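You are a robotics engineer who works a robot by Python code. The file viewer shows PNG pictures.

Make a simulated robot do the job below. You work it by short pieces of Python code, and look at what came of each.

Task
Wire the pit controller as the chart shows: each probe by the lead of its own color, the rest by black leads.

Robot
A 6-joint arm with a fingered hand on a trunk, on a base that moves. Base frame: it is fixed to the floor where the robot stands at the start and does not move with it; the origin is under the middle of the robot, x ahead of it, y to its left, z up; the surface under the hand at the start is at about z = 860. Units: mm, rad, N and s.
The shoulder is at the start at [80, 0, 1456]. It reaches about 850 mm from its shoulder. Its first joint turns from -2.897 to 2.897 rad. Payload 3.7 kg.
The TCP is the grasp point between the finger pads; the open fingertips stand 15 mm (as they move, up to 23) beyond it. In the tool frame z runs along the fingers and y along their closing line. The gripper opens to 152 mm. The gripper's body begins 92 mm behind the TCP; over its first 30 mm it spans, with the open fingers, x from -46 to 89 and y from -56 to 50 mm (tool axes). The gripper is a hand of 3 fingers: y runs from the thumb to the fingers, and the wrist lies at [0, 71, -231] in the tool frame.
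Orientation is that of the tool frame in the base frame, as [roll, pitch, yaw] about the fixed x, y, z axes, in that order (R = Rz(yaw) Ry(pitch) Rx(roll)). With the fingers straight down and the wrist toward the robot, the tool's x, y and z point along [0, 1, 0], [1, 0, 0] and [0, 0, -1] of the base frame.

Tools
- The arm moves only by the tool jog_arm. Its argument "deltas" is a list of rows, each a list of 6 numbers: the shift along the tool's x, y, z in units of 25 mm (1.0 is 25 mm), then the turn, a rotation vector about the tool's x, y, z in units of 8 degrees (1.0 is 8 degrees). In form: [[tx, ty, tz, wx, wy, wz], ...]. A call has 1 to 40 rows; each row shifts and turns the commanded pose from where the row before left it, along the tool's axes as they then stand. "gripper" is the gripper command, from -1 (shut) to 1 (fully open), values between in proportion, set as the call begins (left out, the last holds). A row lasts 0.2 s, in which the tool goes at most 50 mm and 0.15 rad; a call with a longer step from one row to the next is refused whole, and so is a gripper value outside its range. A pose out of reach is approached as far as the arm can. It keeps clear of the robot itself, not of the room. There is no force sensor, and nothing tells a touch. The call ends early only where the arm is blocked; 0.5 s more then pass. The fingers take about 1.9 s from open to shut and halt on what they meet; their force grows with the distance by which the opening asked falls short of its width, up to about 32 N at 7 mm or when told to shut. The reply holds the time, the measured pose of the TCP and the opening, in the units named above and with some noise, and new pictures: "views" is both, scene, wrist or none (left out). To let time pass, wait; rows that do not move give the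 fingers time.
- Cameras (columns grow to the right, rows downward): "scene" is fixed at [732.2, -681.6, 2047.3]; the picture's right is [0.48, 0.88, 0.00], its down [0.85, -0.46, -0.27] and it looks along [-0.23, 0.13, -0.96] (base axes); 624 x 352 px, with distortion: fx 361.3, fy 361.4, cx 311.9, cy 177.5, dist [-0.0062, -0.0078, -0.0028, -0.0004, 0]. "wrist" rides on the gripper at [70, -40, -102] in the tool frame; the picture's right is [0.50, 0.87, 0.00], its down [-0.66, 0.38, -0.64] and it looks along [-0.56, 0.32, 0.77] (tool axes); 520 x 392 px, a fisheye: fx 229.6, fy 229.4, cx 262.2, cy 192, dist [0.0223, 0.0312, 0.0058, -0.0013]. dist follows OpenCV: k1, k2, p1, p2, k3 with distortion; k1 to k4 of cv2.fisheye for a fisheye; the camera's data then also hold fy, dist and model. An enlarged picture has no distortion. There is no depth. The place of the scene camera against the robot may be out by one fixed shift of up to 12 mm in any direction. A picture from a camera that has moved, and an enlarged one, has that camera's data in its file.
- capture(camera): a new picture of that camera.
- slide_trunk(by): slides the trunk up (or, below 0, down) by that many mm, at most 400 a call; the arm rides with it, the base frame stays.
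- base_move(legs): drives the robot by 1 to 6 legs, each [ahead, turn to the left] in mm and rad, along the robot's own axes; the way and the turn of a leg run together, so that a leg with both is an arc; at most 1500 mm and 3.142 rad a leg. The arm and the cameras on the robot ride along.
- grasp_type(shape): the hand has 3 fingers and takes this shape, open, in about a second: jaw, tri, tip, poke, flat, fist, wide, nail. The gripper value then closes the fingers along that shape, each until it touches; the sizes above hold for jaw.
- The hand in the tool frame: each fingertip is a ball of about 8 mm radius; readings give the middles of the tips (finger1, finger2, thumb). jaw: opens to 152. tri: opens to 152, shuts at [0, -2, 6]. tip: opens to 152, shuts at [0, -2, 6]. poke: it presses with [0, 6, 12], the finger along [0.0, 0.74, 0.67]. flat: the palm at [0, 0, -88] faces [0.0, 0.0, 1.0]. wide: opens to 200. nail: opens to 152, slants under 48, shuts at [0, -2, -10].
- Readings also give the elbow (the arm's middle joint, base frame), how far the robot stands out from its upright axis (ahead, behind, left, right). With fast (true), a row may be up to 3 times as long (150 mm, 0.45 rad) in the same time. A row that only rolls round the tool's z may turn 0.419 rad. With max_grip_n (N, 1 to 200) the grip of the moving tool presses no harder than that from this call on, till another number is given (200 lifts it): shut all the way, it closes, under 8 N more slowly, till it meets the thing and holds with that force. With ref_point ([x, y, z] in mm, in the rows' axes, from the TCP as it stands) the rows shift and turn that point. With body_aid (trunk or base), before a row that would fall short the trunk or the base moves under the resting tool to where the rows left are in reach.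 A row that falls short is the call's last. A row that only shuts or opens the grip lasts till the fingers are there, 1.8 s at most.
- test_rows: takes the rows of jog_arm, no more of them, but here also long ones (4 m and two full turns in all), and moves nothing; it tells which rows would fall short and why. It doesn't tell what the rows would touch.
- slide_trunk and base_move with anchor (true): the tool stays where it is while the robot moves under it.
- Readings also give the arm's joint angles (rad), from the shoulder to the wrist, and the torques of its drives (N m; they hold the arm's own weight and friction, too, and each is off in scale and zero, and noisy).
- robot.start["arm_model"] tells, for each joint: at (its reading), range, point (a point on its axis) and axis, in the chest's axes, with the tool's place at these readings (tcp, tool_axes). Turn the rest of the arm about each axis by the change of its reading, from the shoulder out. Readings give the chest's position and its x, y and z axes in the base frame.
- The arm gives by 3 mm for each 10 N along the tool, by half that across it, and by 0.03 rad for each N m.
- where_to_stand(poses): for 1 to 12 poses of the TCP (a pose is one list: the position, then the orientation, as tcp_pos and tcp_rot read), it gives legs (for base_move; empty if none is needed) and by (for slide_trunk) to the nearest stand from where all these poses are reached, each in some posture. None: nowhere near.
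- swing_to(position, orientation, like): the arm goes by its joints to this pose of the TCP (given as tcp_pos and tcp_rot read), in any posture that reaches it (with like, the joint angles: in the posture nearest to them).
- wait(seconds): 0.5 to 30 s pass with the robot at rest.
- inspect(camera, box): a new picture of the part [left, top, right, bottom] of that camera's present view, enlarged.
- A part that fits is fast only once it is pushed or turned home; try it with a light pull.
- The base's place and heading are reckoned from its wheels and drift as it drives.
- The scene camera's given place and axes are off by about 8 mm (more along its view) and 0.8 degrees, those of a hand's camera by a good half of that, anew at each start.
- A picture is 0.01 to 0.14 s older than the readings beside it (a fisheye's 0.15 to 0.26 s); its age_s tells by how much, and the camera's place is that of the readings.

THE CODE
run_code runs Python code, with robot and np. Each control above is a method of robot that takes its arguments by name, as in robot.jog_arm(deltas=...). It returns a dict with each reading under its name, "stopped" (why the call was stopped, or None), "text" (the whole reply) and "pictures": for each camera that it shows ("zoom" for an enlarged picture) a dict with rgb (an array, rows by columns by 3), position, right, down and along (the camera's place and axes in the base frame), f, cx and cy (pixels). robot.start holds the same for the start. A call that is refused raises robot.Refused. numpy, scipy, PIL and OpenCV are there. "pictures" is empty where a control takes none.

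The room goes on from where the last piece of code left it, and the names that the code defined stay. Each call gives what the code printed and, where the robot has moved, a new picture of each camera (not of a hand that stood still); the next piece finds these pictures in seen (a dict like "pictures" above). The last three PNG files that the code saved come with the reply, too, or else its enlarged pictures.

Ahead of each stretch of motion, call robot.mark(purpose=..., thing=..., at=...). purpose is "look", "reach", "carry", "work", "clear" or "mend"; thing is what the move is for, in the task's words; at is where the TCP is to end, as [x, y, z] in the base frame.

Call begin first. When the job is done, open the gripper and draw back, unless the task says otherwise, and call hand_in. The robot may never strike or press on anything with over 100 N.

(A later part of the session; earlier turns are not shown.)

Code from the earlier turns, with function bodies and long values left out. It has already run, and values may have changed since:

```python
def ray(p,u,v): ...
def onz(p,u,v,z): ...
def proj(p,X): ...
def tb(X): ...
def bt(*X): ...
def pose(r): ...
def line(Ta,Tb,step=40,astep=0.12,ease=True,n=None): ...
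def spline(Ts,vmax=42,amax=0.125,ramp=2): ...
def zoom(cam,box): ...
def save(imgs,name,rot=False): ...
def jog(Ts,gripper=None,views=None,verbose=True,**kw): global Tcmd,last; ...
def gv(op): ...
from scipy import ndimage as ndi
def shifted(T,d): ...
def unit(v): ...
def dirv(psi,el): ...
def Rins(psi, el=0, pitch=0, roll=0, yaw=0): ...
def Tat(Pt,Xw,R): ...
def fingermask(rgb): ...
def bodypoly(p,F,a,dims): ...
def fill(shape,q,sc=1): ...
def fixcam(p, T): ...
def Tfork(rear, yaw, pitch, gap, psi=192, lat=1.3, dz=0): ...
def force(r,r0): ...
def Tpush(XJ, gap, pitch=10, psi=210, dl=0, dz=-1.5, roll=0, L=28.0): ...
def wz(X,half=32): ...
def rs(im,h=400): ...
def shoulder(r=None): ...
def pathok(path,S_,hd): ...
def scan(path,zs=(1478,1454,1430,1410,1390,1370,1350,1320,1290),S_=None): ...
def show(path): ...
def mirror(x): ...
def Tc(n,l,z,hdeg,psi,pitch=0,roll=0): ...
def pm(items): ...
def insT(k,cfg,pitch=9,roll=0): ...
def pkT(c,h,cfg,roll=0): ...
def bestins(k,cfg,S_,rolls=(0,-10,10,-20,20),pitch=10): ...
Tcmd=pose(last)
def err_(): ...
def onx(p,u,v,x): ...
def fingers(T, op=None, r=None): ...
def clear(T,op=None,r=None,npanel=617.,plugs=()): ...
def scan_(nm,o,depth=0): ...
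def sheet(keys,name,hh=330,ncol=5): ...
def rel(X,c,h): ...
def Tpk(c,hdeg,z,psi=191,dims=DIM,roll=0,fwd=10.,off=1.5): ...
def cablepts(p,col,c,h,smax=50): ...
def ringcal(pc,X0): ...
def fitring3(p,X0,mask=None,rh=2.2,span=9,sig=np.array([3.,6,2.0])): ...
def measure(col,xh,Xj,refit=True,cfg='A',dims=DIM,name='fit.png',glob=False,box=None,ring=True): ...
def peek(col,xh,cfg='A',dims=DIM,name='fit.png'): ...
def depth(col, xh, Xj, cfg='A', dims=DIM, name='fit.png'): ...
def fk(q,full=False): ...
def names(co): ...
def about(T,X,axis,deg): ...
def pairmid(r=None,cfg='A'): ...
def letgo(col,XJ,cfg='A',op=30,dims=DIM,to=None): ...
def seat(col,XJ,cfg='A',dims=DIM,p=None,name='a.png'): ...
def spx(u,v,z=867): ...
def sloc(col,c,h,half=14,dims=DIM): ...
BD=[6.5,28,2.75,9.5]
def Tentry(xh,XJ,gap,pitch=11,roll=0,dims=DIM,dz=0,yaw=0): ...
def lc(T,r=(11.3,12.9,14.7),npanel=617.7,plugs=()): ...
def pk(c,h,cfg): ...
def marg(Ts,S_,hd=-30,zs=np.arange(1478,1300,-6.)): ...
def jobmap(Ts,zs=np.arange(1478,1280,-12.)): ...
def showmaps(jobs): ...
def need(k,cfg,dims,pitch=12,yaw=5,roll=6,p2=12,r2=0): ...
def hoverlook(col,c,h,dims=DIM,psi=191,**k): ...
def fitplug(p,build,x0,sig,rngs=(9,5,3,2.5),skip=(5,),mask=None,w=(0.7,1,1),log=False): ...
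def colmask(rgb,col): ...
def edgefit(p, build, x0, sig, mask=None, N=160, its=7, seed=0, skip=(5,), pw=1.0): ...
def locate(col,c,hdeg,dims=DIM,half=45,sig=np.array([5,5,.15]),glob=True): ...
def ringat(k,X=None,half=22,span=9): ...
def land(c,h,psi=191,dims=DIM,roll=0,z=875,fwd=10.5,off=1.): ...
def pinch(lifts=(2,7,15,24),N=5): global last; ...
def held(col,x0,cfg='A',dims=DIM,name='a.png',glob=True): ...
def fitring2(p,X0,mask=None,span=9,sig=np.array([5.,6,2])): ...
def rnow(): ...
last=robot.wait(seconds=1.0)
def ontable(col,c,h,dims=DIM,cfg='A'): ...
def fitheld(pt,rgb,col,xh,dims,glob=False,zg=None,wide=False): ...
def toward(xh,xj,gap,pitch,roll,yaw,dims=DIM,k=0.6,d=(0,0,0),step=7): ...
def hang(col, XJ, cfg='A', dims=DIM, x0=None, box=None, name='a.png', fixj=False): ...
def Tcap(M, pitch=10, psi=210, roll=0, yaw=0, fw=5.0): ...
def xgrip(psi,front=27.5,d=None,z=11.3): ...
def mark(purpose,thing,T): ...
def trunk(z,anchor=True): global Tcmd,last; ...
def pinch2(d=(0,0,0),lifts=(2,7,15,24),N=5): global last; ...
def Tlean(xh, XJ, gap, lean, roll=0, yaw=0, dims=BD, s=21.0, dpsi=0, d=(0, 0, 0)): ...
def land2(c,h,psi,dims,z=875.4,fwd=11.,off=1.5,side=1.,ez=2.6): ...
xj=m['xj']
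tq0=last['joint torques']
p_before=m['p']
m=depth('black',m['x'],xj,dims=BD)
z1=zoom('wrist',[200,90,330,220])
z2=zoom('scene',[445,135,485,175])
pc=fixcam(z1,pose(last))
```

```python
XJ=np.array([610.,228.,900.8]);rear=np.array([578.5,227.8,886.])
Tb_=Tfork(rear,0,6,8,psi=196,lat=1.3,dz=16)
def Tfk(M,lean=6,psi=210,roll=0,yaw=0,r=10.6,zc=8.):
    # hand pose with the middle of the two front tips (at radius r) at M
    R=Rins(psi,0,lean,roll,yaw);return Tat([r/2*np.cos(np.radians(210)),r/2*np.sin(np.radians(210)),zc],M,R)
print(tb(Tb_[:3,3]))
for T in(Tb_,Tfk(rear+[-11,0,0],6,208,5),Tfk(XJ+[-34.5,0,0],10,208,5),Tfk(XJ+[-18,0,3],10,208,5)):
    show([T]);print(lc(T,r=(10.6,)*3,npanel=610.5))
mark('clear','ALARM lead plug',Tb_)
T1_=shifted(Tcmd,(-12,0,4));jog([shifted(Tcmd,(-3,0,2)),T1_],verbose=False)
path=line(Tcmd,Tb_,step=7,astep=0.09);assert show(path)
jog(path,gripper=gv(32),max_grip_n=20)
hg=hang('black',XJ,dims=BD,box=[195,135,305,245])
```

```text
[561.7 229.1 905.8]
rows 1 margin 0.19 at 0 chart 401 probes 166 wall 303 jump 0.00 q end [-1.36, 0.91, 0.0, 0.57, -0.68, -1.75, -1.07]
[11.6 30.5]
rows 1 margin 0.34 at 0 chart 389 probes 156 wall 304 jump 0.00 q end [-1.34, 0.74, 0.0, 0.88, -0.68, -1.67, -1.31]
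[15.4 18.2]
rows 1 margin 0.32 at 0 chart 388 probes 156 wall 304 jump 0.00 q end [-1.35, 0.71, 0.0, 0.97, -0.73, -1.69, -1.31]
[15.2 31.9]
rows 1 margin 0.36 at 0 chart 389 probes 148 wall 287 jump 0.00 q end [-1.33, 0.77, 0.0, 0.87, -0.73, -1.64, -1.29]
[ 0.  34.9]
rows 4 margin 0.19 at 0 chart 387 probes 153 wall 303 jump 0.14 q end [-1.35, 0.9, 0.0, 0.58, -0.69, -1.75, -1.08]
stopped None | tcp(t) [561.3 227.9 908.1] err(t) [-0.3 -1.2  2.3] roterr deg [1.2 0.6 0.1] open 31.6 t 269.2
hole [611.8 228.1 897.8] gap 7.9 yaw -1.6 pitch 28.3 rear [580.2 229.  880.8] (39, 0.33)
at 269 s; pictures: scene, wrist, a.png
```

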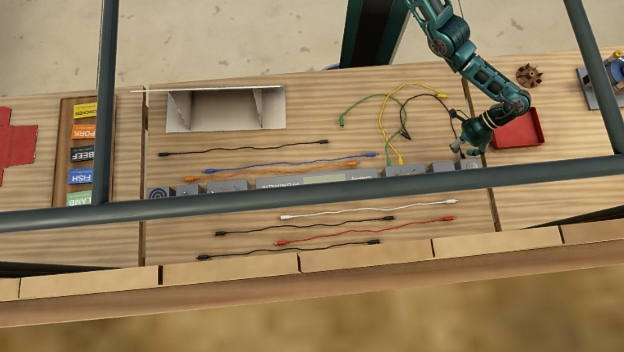

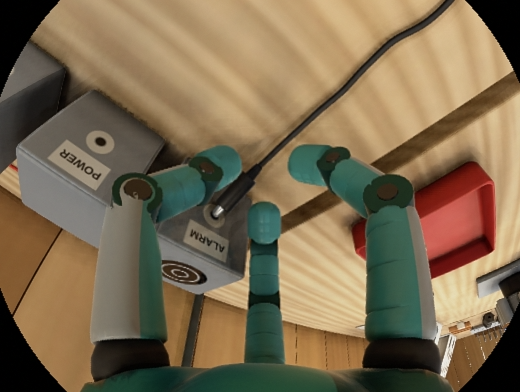

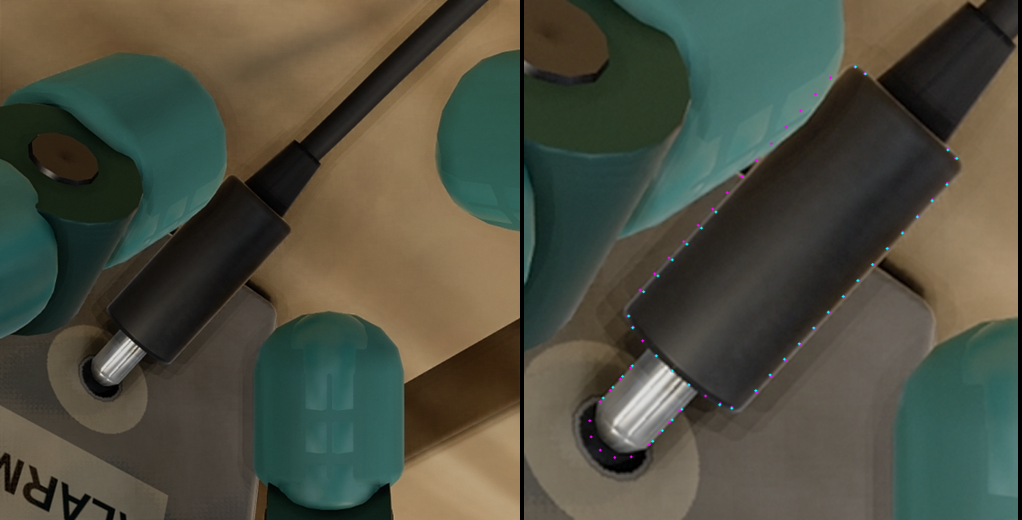

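```python
T=pose(last);p=wz(XJ,22);pc=fixcam(p,T)
pt_=np.array(hg['hole']);bpoly,rl,pn=bodypoly(pc,bt(hg['hole']-hg['a']*hg['gap']),bt(hg['a']),BD)
mk_=ndi.binary_dilation((fill(p['rgb'].shape[:2],bpoly)|fill(p['rgb'].shape[:2],pn))>0,iterations=8)
xj,imj,st=fitring3(pc,XJ,mask=mk_,rh=3.2,sig=np.array([6,8,6.]));o=tb(pc['position']);d=unit(xj-o)
print('ring',xj,st,'at z=900.6',o+d*(900.6-o[2])/d[2],'ray',d)
z=zoom('wrist',[230,40,400,210]);pz=fixcam(z,T)
M=colmask(z['rgb'],'black')&~ndi.binary_dilation(fingermask(z['rgb'])&~colmask(z['rgb'],'black'),iterations=2);v,u=np.nonzero(M)
D=tb(ray(pz,u,v))
for lp in(228.5,):
    for slope in(0,0.12,-0.12):
        # plane l = lp - slope*(580-n)
        t=(lp-slope*(580-o[0])-o[1])/(D[:,1]-slope*D[:,0]);P=o+D*t[:,None]
        print(slope,[(n_,round(float(np.median(P[np.abs(P[:,0]-n_)<1,2])),1)) for n_ in(575,570,565,560,550,540,530,515,500) if (np.abs(P[:,0]-n_)<1).sum()>3])
P=tb(onz(pz,u,v,862.6));print('if on table',[(n_,round(float(np.median(P[np.abs(P[:,0]-n_)<1,1])),1)) for n_ in(570,560,550,540,530,515,500,480) if (np.abs(P[:,0]-n_)<1).sum()>3])
z2=zoom('scene',[440,125,485,170]);save([rs(imj,520),z['rgb'],rs(z2['rgb'],520)],'a.png')
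```

```text
ring [609.1 225.9 902.1] (45, 16, 0.58) at z=900.6 [610.9 226.8 900.6] ray [ 0.7  0.4 -0.6]
0 [(575, 891.1), (570, 881.6), (565, 878.3), (560, 876.5), (550, 873.4), (540, 871.0), (530, 868.5), (515, 864.5), (500, 956.6)]
0.12 [(575, 893.3), (570, 884.8), (565, 882.8), (560, 882.1), (550, 881.9), (540, 881.8), (530, 882.0), (515, 884.5), (500, 885.7)]
-0.12 [(575, 888.9), (570, 878.6), (565, 874.1), (560, 871.1), (550, 865.5), (540, 860.4), (530, 854.9), (515, 849.7), (500, 950.2)]
if on table [(570, 236.1), (560, 234.6), (550, 234.9), (540, 232.4), (530, 231.1), (515, 231.2), (500, 229.3), (480, 223.8)]
at 269 s; pictures: a.png
```

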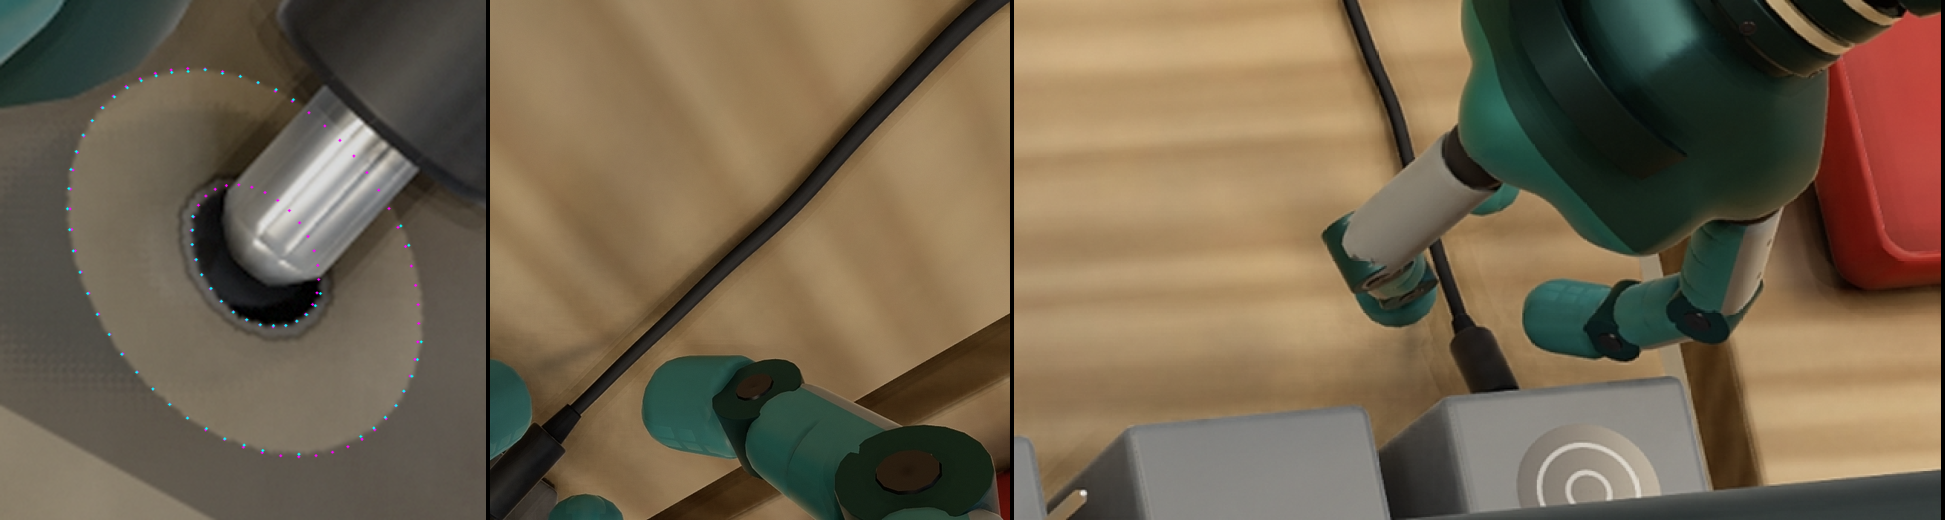

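```python
rear=np.array([579.3,228.1,882.4]);XJ=np.array([610.6,227.,900.6])
S_,hd=shoulder();print(S_)
for lean in(0,-5,-10):
    for roll in(0,6,12):
        T=Tfk(rear+[-11,0,0],lean,209,roll);T2=Tfk(rear+[-5,0,0],lean,209,roll)
        m_,cc,cp,cw,q,j=pathok([T,T2],S_,hd);P_,R_=fingers(T,r=10.6)
        print(lean,roll,m_.round(2),marg([T,T2],S_,hd),lc(T2,r=(10.6,)*3,npanel=610.6),'f1',P_[0].round(1))
```

```text
[ 124.5  -82.5 1374.5]
0 0 [ 0. -9.] (np.float64(0.2525824119732527), np.float64(1334.0)) [ 3.4 16.2] f1 [552.4 228.4 884.1]
0 6 [0.4 0.3] (np.float64(0.33243334613328823), np.float64(1364.0)) [ 3.5 15.2] f1 [552.4 228.2 884.1]
0 12 [0.4 0.4] (np.float64(0.415454129204053), np.float64(1388.0)) [ 3.9 14.3] f1 [552.4 228.  884.1]
-5 0 [-9. -9.] (np.float64(0.19277858106563528), np.float64(1304.0)) [-1.  16.2] f1 [552.6 228.4 885.5]
-5 6 [0.1 0. ] (np.float64(0.2778132652000118), np.float64(1340.0)) [-0.9 15.2] f1 [552.6 228.1 885.5]
-5 12 [0.4 0.3] (np.float64(0.3564672113785079), np.float64(1370.0)) [-0.7 14.3] f1 [552.6 227.7 885.5]
-10 0 [-9. -9.] (np.float64(-9.0), np.float64(1478.0)) [-5.7 16.1] f1 [552.9 228.4 886.8]
-10 6 [-9. -9.] (np.float64(0.20458079868801046), np.float64(1310.0)) [-5.4 15.2] f1 [552.9 227.9 886.8]
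-10 12 [0.1 0. ] (np.float64(0.2982595830508159), np.float64(1340.0)) [-5.6 14.3] f1 [552.9 227.4 886.8]
at 269 s; pictures: none, as the robot has not moved
```

```python
e=err_();e[2]=2.8
Tf=shifted(Tfk(rear+[-12.,0,1.8],1,207,8),-e*[0.7,0.7,1])
mark('reach','rear of the ALARM lead plug',Tf)
path=spline([Tcmd,shifted(Tf,(-1,0,8)),Tf],vmax=6,amax=0.07,ramp=1);assert show(path)
jog(path,gripper=gv(15))
print(last['fingertips'],'pairmid',pairmid())
z=zoom('wrist',[200,110,320,230]);z2=zoom('scene',[445,135,480,170]);save([z['rgb'],rs(z2['rgb'],520)],'a.png')
```

```text
rows 6 margin 0.25 at 0 chart 386 probes 146 wall 293 jump 0.09 q end [-1.29, 0.78, 0.0, 0.81, -0.58, -1.65, -1.34]
stopped None | tcp(t) [560.6 228.5 891. ] err(t) [-1.5  0.3  1.7] roterr deg [ 0.8  0.4 -0.2] open 15.6 t 270.7
[[12.9, 8.0, 5.1], [-12.6, 8.2, 6.1], [0.2, -16.6, 5.8]] pairmid [568.1 228.4 885. ]
at 271 s; pictures: scene, wrist, a.png
```

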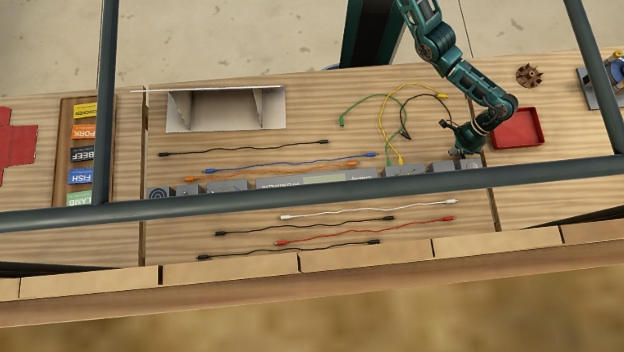

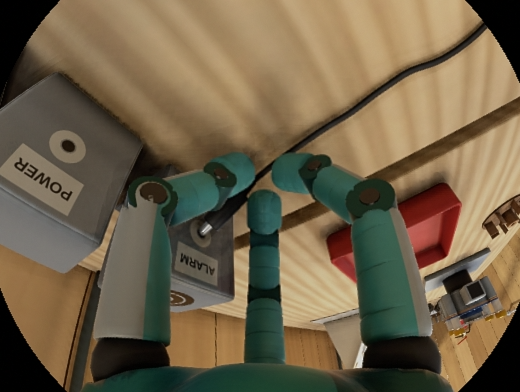

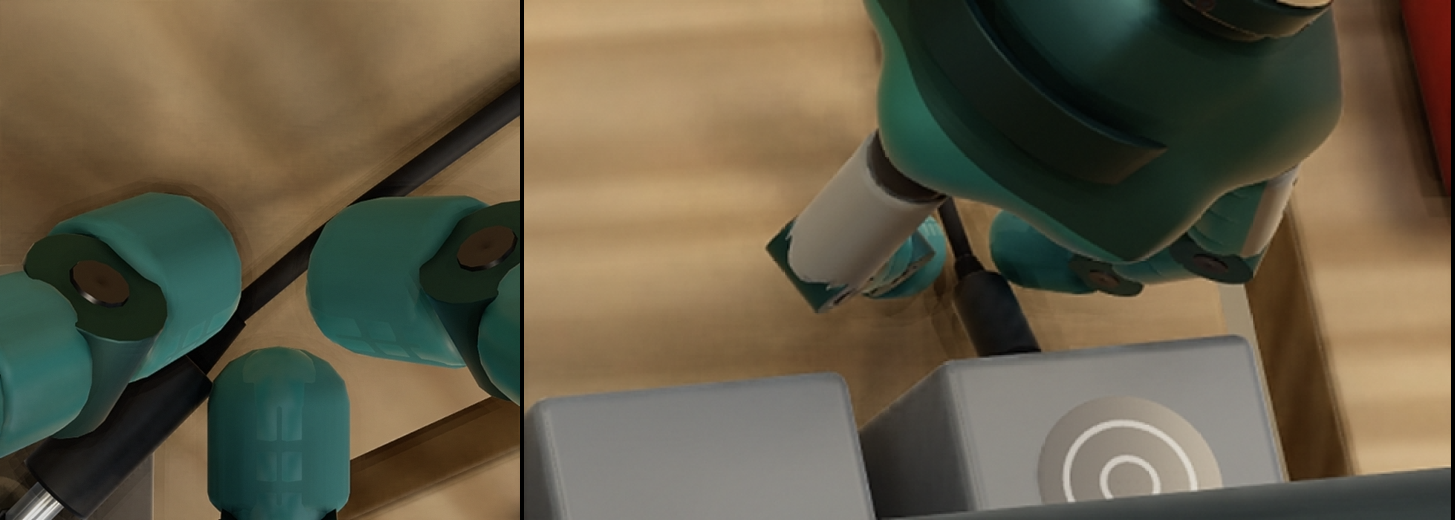

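```python
hg=hang('black',np.array([610.6,227.3,899.3]),dims=BD,box=[185,160,275,250],x0=0.49)
T=pose(last);print('pair centre (camera-based)',tb(T[:3,:3]@np.array([10.6/2*np.cos(np.radians(210)),10.6/2*np.sin(np.radians(210)),8.])+T[:3,3]))
```

```text
hole [609.8 228.5 899.4] gap 8.6 yaw -1.9 pitch 30.1 rear [578.2 229.6 881.1] (31, 0.19)
pair centre (camera-based) [566.  229.4 883.1]
at 271 s; pictures: a.png
```

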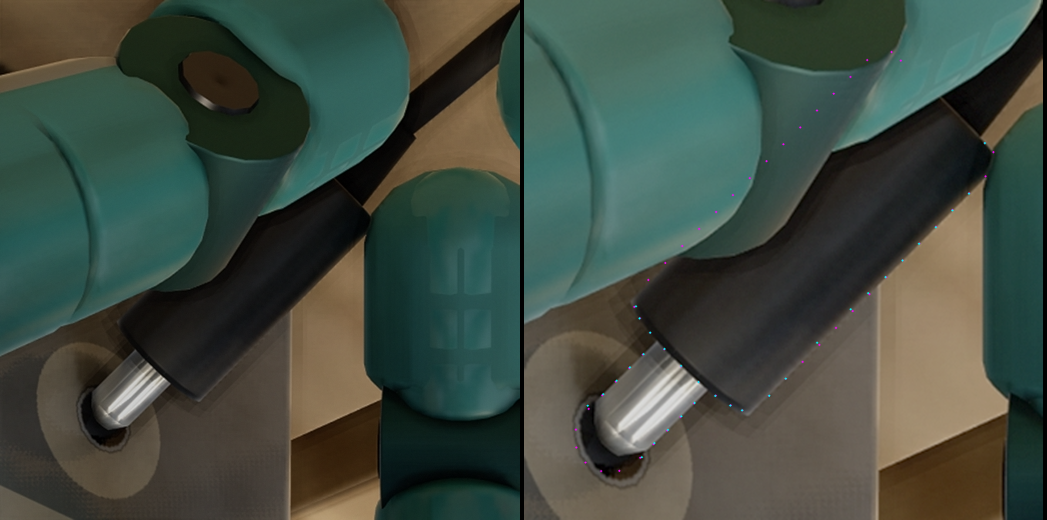

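```python
tq0=last['joint torques'];e0=err_()
mark('work','ALARM lead plug into the ALARM box',Tfk(XJ+[-34.5,0,0],10,208,8))
jog([Tcmd.copy()]+[shifted(Tcmd,d) for d in((1.5,0.2,-0.8),(4,0.2,-1),(6,0.2,-0.6),(7.5,0.2,0))],gripper=gv(5.))
print(last['fingertips'],'F',force(last,tq0),'err',err_()-e0)
z=zoom('wrist',[185,135,305,255]);z2=zoom('scene',[445,135,480,170]);save([z['rgb'],rs(z2['rgb'],520)],'a.png')
```

```text
stopped None | tcp(t) [568.1 228.6 891.3] err(t) [-1.5  0.3  2. ] roterr deg [ 0.8  0.4 -0.2] open 5.4 t 272.4
[[9.2, 5.3, 6.1], [-10.1, 4.4, 6.9], [-0.3, -9.4, 6.3]] F [ 0.8 -0.2 -1.4] err [-0.1 -0.   0.3]
at 272 s; pictures: scene, wrist, a.png
```

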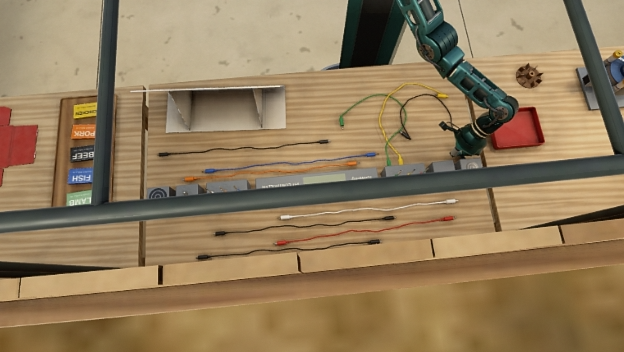

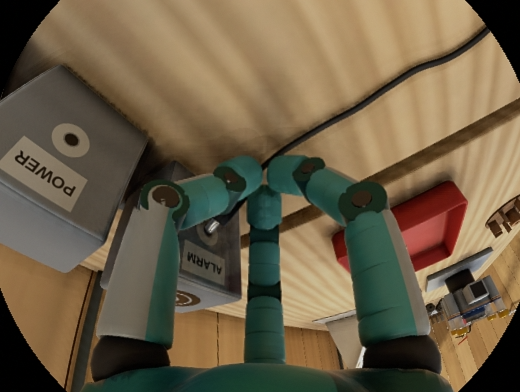

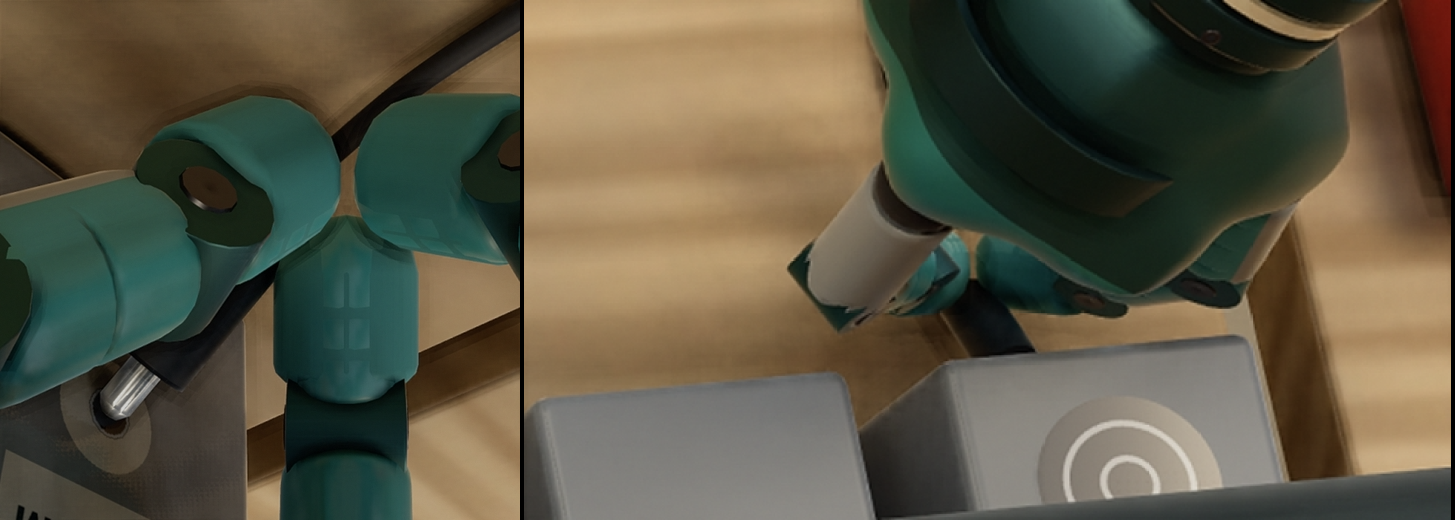

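```python
for x0_ in(0.6,0.75):
    hg=hang('black',np.array([609.5,228,899.4]),dims=BD,box=[185,175,275,265],x0=x0_)
T=pose(last);print('pair centre (camera-based)',tb(T[:3,:3]@np.array([10.6/2*np.cos(np.radians(210)),10.6/2*np.sin(np.radians(210)),8.])+T[:3,3]))
z=zoom('wrist',[240,90,360,210]);z2=zoom('scene',[450,145,470,165]);save([z['rgb'],rs(z2['rgb'],520)],'b.png')
```

```text
hole [610.2 228.8 899.6] gap 6.9 yaw -0.6 pitch 37.5 rear [582.5 229.1 878.4] (23, 0.07)
hole [609.5 228.3 899.9] gap 6.6 yaw -10.2 pitch 45.3 rear [585.6 232.6 875.3] (27, 0.23)
pair centre (camera-based) [573.5 229.5 883.4]
at 272 s; pictures: a.png, b.png
```

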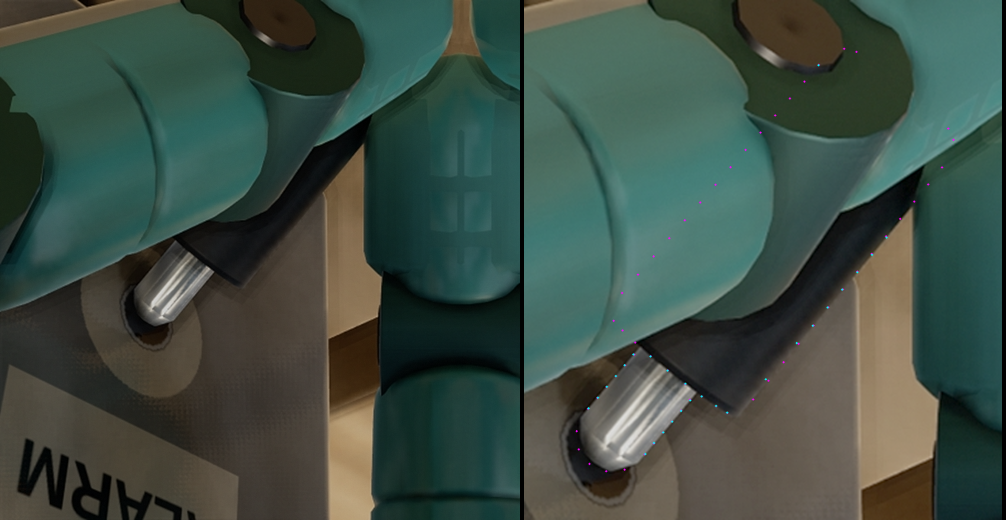

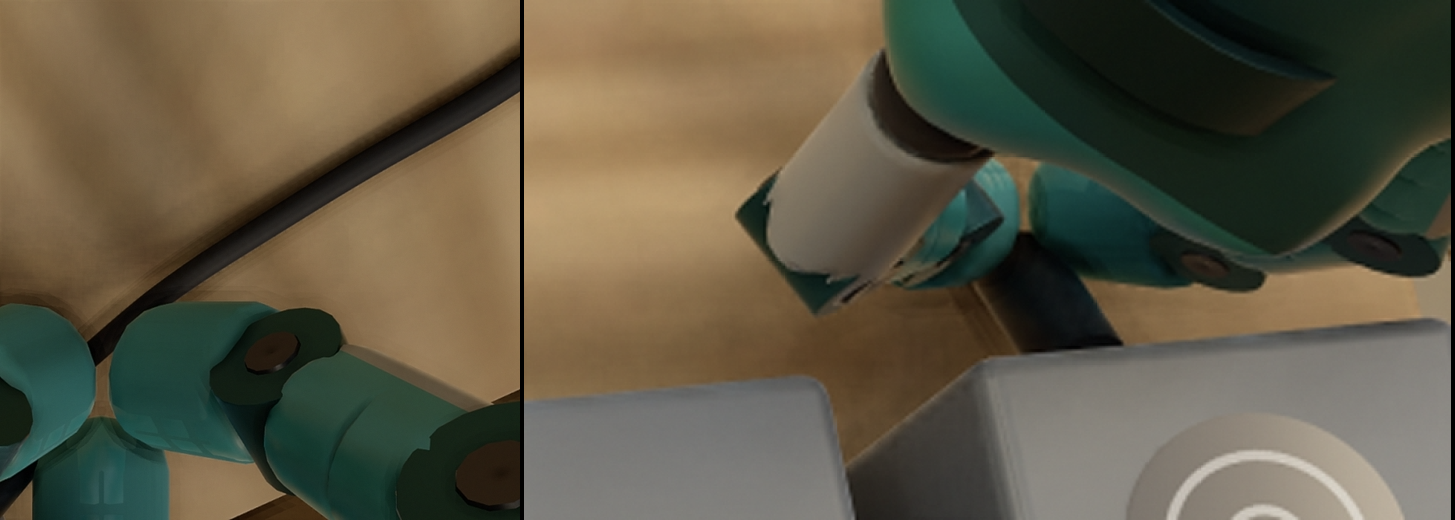

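```python
mark('mend','ALARM lead plug',Tcmd)
jog([Tcmd.copy(),shifted(Tcmd,(-0.5,0,0))],gripper=gv(10.5))
print(last['fingertips'])
hg=hang('black',np.array([609.8,228.4,899.4]),dims=BD,box=[185,170,275,260],x0=0.62)
z=zoom('wrist',[220,110,340,230]);z2=zoom('scene',[450,145,470,165]);save([z['rgb'],rs(z2['rgb'],520)],'b.png')
```

```text
stopped None | tcp(t) [568.4 228.6 891.6] err(t) [-0.7  0.3  2.3] roterr deg [ 0.8  0.4 -0.2] open 11.7 t 273.2
[[12.0, 7.2, 6.3], [-11.7, 7.2, 6.3], [0.4, -12.5, 6.4]]
hole [609.2 228.2 900. ] gap 7.6 yaw -0.5 pitch 35.0 rear [580.  228.5 879.6] (24, 0.23)
at 273 s; pictures: scene, wrist, a.png, b.png
```

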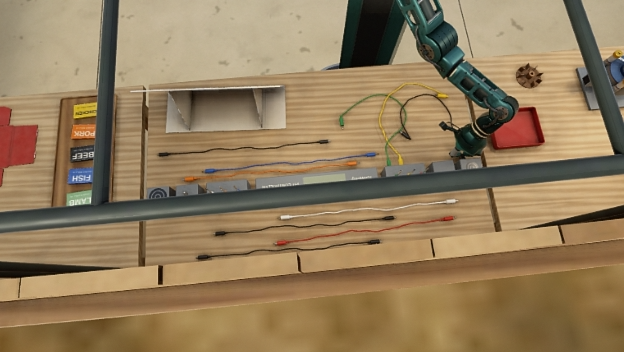

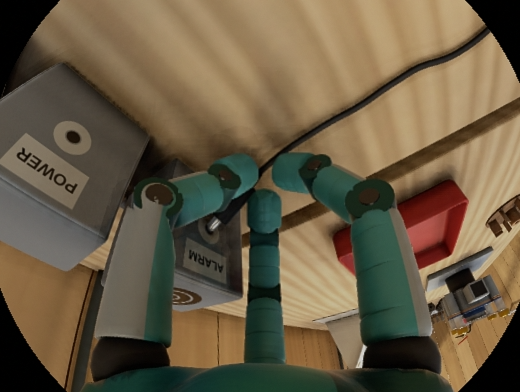

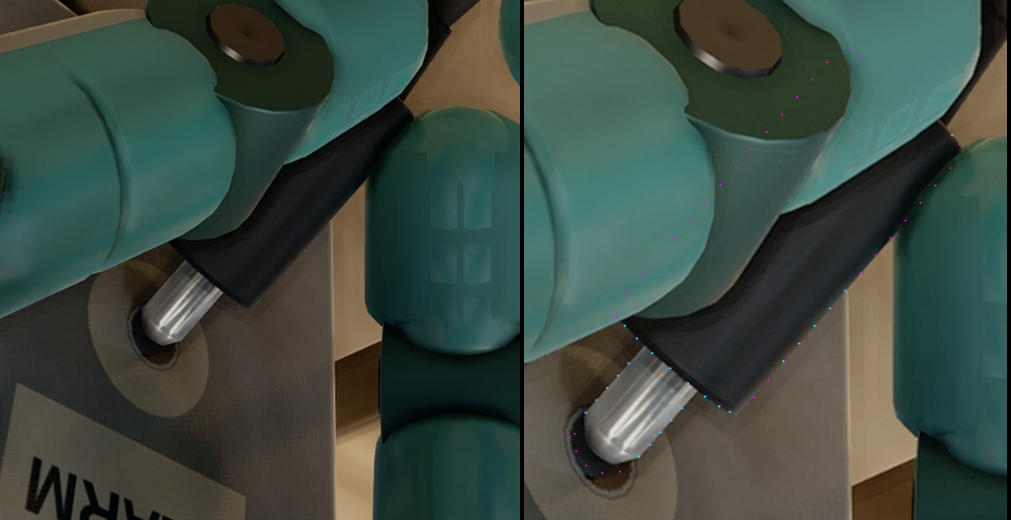

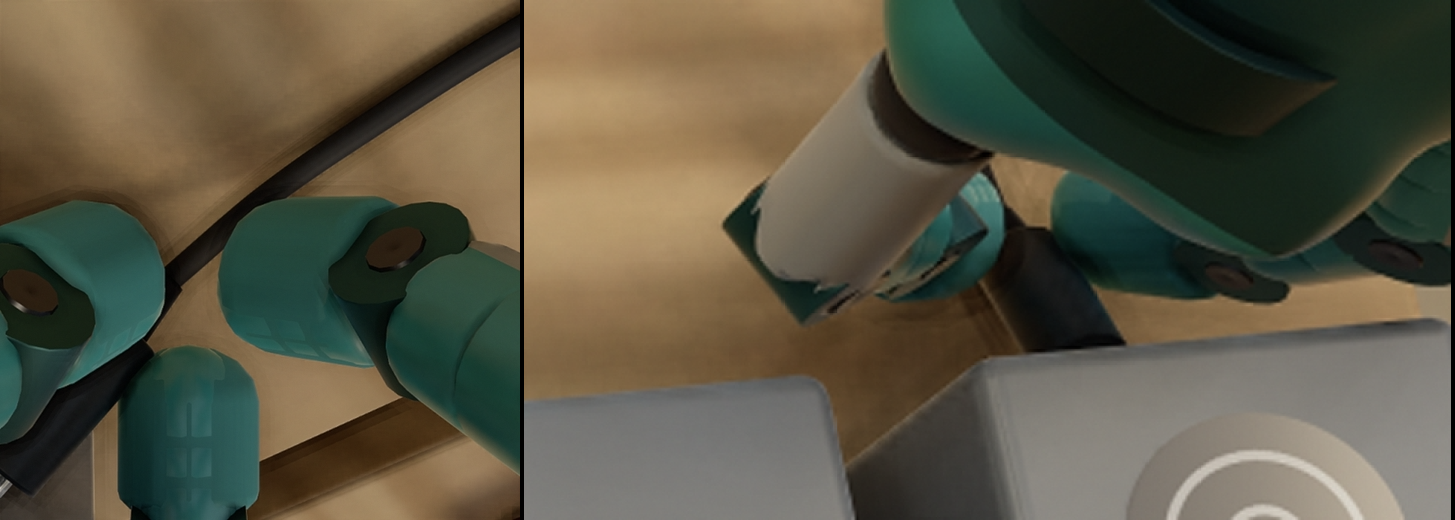

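```python
def pairc(r=None,zc=8.):
    T=pose(last);r=last['opening']/2+7.6 if r is None else r
    return tb(T[:3,:3]@np.array([r/2*np.cos(np.radians(210)),r/2*np.sin(np.radians(210)),zc])+T[:3,3])
def relfork(hg):
    d=pairc()-hg['rear'];a=hg['a'];lt=unit(np.cross([0,0,1],a));up_=np.cross(a,lt)
    print('pair vs rear face: axial %.1f left %.1f up %.1f'%(d@a,d@lt,d@up_),'pair',pairc())
jog([shifted(Tcmd,d) for d in((-2.5,0,0),(-4.5,-0.3,-0.7),(-4.8,-0.6,-2.8),(-4.5,-0.6,-4.6))])
hg=hang('black',np.array([609.8,228.4,899.4]),dims=BD,box=[185,170,275,260],x0=0.56);relfork(hg)
z=zoom('wrist',[220,110,340,230]);z2=zoom('scene',[450,145,470,165]);save([z['rgb'],rs(z2['rgb'],520)],'b.png')
```

```text
stopped None | tcp(t) [563.7 227.8 886.3] err(t) [-1.   0.1  1.6] roterr deg [ 0.8  0.4 -0.2] open 11.7 t 274.3
hole [610.2 229.2 897.4] gap 7.9 yaw 0.3 pitch 33.3 rear [580.2 229.  877.7] (28, 0.31)
pair vs rear face: axial -7.8 left -0.3 up 5.9 pair [570.5 228.6 878.4]
at 274 s; pictures: scene, wrist, a.png, b.png
```

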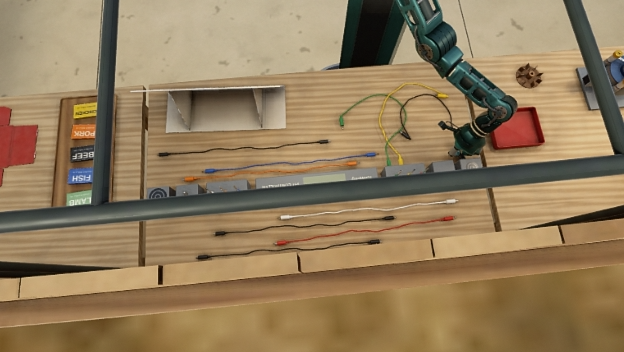

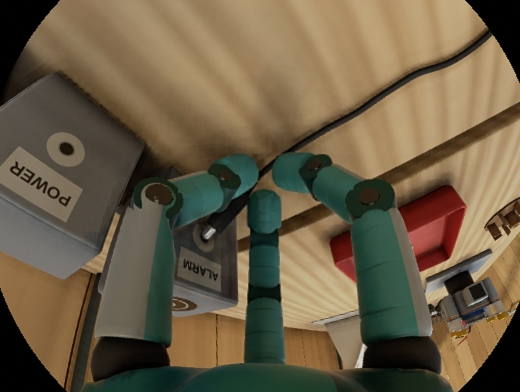

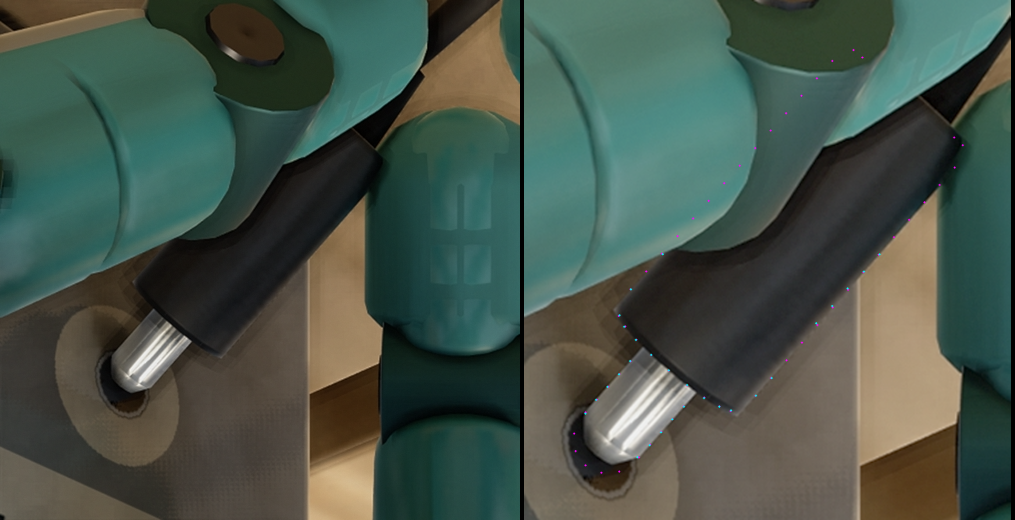

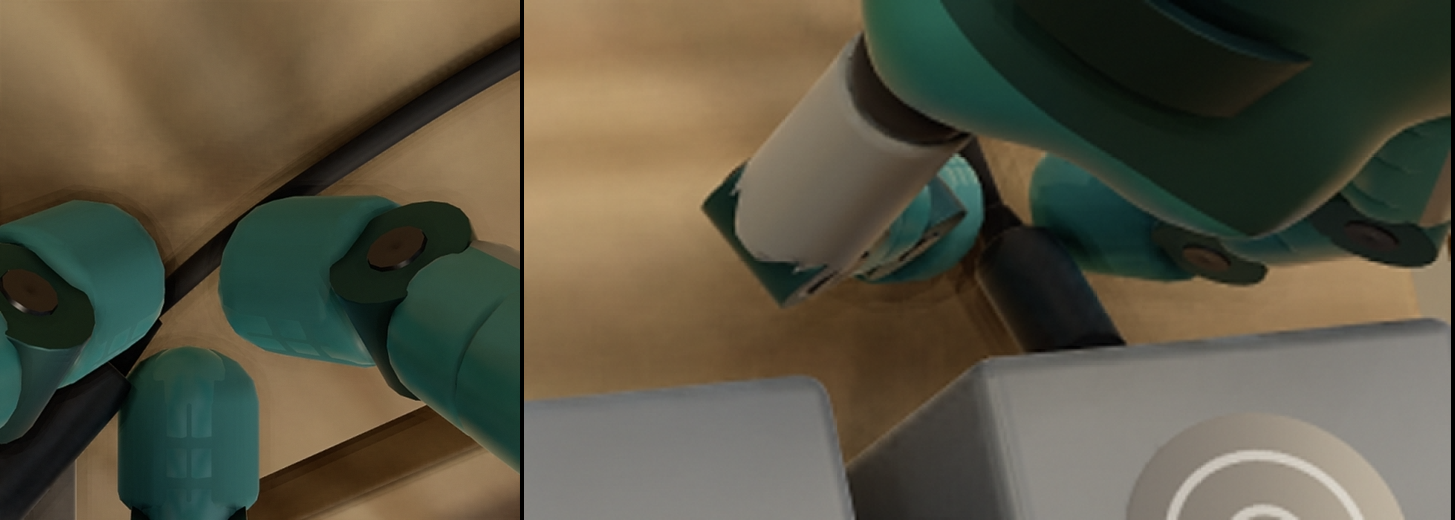

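```python
tq0=last['joint torques'];e0=err_()
mark('work','ALARM lead plug into the ALARM box',Tfk(XJ+[-34.5,0,0],10,208,8))
jog([shifted(Tcmd,d) for d in((2,-0.3,-0.7),(4.5,-0.3,-0.8),(7,-0.3,-0.4))])
print(last['fingertips'],'F',force(last,tq0),'err',err_()-e0)
hg=hang('black',np.array([609.8,228.4,899.4]),dims=BD,box=[185,170,275,260],x0=0.58);relfork(hg)
z=zoom('wrist',[220,110,340,230]);z2=zoom('scene',[450,145,470,165]);save([z['rgb'],rs(z2['rgb'],520)],'b.png')
```

```text
stopped None | tcp(t) [570.6 227.5 887.4] err(t) [-1.   0.1  3.1] roterr deg [ 0.8  0.4 -0.2] open 11.9 t 275.2
[[12.0, 7.2, 6.3], [-11.7, 7.2, 6.3], [0.3, -13.8, 5.9]] F [ 0.5 -0.5  0.8] err [-0.   0.   1.5]
hole [611.6 229.6 899.1] gap 5.9 yaw 4.8 pitch 38.4 rear [585.2 227.4 878.1] (28, 0.22)
pair vs rear face: axial -5.1 left 1.6 up 5.8 pair [577.5 228.4 879.5]
at 275 s; pictures: scene, wrist, a.png, b.png
```

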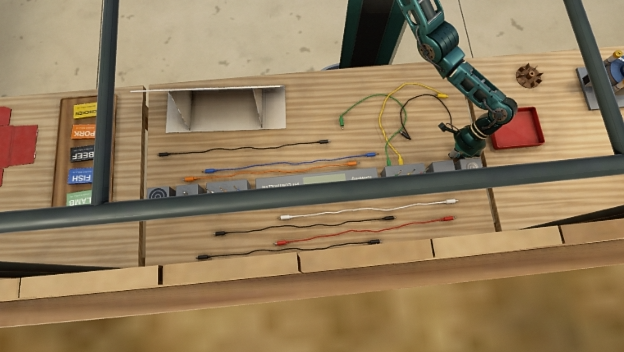

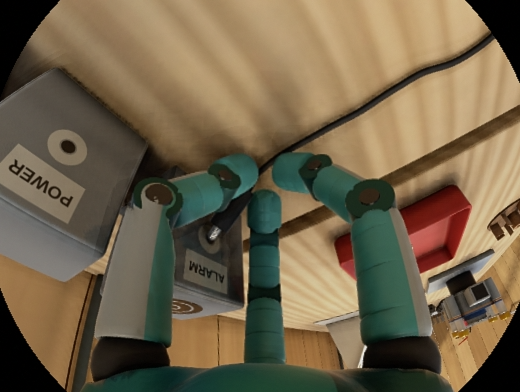

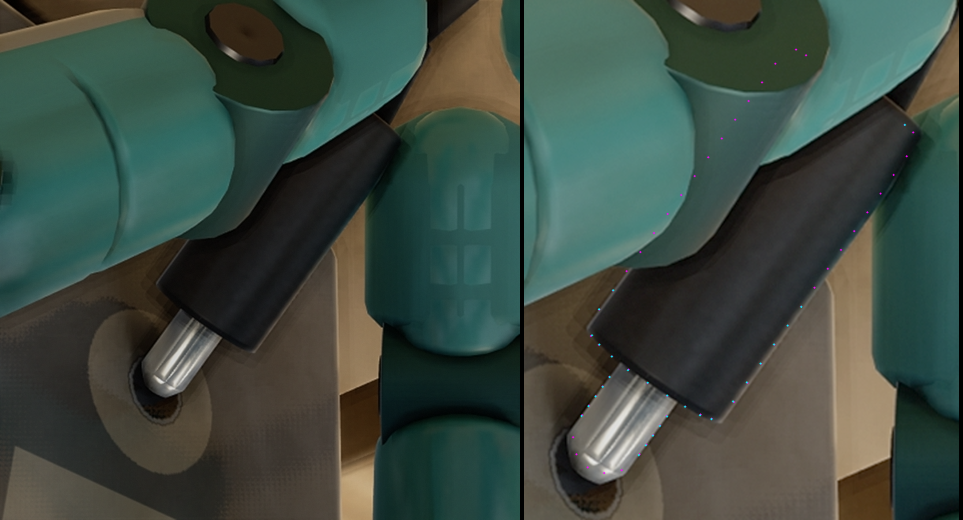

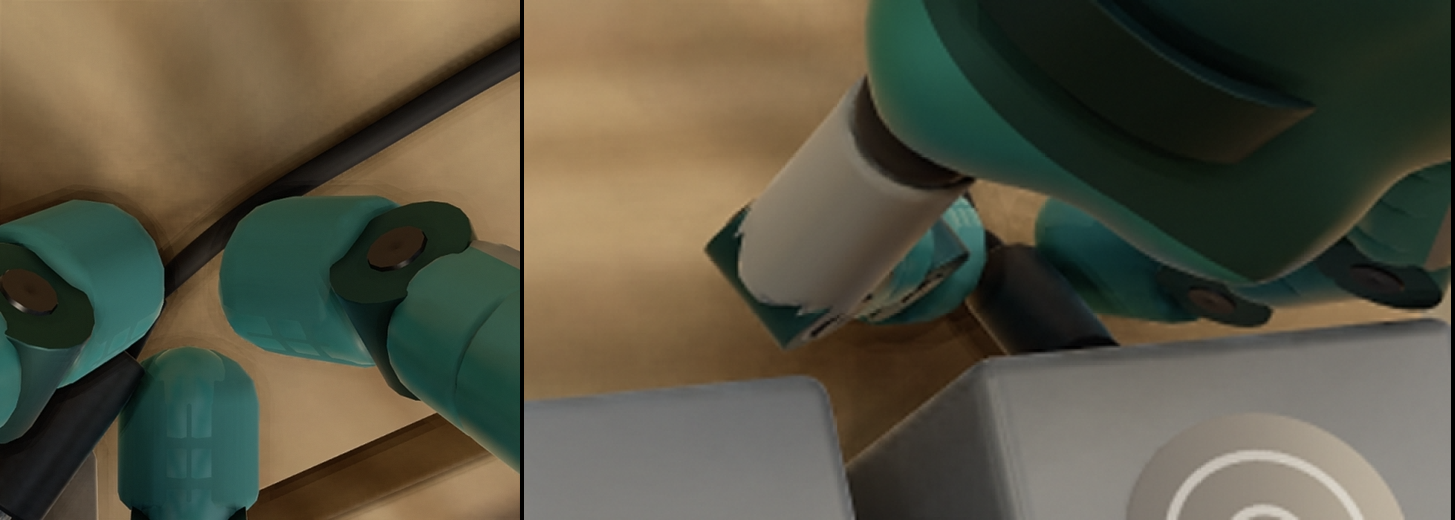

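```python
def Tcen(C,lean,psi,roll=0,yaw=0,zc=8.):
    return Tat([0,0,zc],C,Rins(psi,0,lean,roll,yaw))
S_,hd=shoulder()
for lean,psi,roll in((8,186,0),(8,186,3),(8,190,0),(10,190,3)):
    Ts=[Tcen([559,231,885],lean,psi,roll),Tcen([560,231,872.5],lean,psi,roll),Tcen([563,228,893],10,208,4),Tcen([585,228,896],10,208,4)]
    print(lean,psi,roll,marg(Ts,S_,hd),pathok(Ts,S_,hd)[0].round(2),lc(Ts[1],r=(21,)*3,npanel=610.3),lc(Ts[1],r=(8,)*3,npanel=610.3))
Ts=[Tcen([559,231,885],8,188,2),Tcen([560,231,872.5],8,188,2),Tcen([563,228,893],10,208,4),Tcen([585,228,896],10,208,4)]
scan(Ts,zs=(1374,1360,1350,1340,1330))
```

```text
8 186 0 (np.float64(0.1295616986075674), np.float64(1346.0)) [-0.1 -9.   0.3  0.4] [-0.3  3.6] [7.3 5.3]
8 186 3 (np.float64(0.17624984784190523), np.float64(1364.0)) [0.2 0.1 0.3 0.4] [-0.3  4.1] [7.3 5.4]
8 190 0 (np.float64(0.16587148032326304), np.float64(1352.0)) [ 0.1 -9.   0.3  0.4] [2.  3.5] [9.2 5.2]
10 190 3 (np.float64(0.22628435790870527), np.float64(1376.0)) [0.2 0.2 0.3 0.4] [4.  3.2] [11.2  5.1]
1374 margin 0.04 at 1 chart 390 probes 150 wall 289 jump 0.54
1360 margin 0.17 at 0 chart 386 probes 150 wall 289 jump 0.44
1350 margin 0.14 at 0 chart 383 probes 150 wall 289 jump 0.41
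1340 margin 0.10 at 0 chart 381 probes 150 wall 289 jump 0.39
1330 margin 0.07 at 0 chart 378 probes 150 wall 289 jump 0.39
at 275 s; pictures: none, as the robot has not moved
```

```python
Th=shifted(Tcen([559,231,889],9,189,3),(0.7,0,-2))
mark('mend','ALARM lead cable behind the plug',shifted(Th,(0,0,-16)))
jog([shifted(Tcmd,d) for d in((-0.5,0,3),(-2,0,7),(-6,0,11),(-10,0,13))],verbose=False)
path=line(Tcmd,Th,step=6,astep=0.1);assert show(path)
jog(path,gripper=gv(27))
hg=hang('black',np.array([609.8,228.4,899.4]),dims=BD,box=[190,150,295,255],x0=0.52)
def cableprofile(lp,n0=580,box=[230,60,380,210],col='black'):
    T=pose(last);z=zoom('wrist',box);pz=fixcam(z,T);o=tb(pz['position'])
    M=colmask(z['rgb'],col)&~ndi.binary_dilation(fingermask(z['rgb'])&~colmask(z['rgb'],col),iterations=2);v,u=np.nonzero(M);D=tb(ray(pz,u,v))
    for slope in(0,0.06,-0.06):
        t=(lp-slope*(n0-o[0])-o[1])/(D[:,1]-slope*D[:,0]);P=o+D*t[:,None]
        print(slope,[(n_,round(float(np.median(P[np.abs(P[:,0]-n_)<1,2])),1)) for n_ in(570,565,560,550,540,530,515) if (np.abs(P[:,0]-n_)<1).sum()>3])
    return z
z=cableprofile(hg['rear'][1]);z2=zoom('scene',[440,128,480,168]);save([z['rgb'],rs(z2['rgb'],520)],'b.png')
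```

```text
rows 4 margin 0.22 at 3 chart 388 probes 151 wall 298 jump 0.11 q end [-1.35, 0.84, 0.0, 0.69, -0.64, -1.79, -0.96]
stopped None | tcp(t) [558.1 230.2 897.6] err(t) [-0.4 -0.4  2.7] roterr deg [1.1 0.3 0.2] open 27.7 t 277.6
hole [610.3 228.1 897.7] gap 7.5 yaw 2.3 pitch 33.1 rear [580.5 226.9 878.3] (42, 0.31)
0 [(570, 879.4), (565, 871.0), (560, 868.9), (550, 865.5), (540, 863.6), (530, 861.9), (515, 861.4)]
0.06 [(570, 883.6), (565, 873.6), (560, 872.0), (550, 870.0), (540, 869.1), (530, 869.0), (515, 870.4)]
-0.06 [(570, 876.0), (565, 868.6), (560, 865.8), (550, 861.2), (540, 858.5), (530, 855.2), (515, 853.3)]
at 278 s; pictures: scene, wrist, a.png, b.png
```

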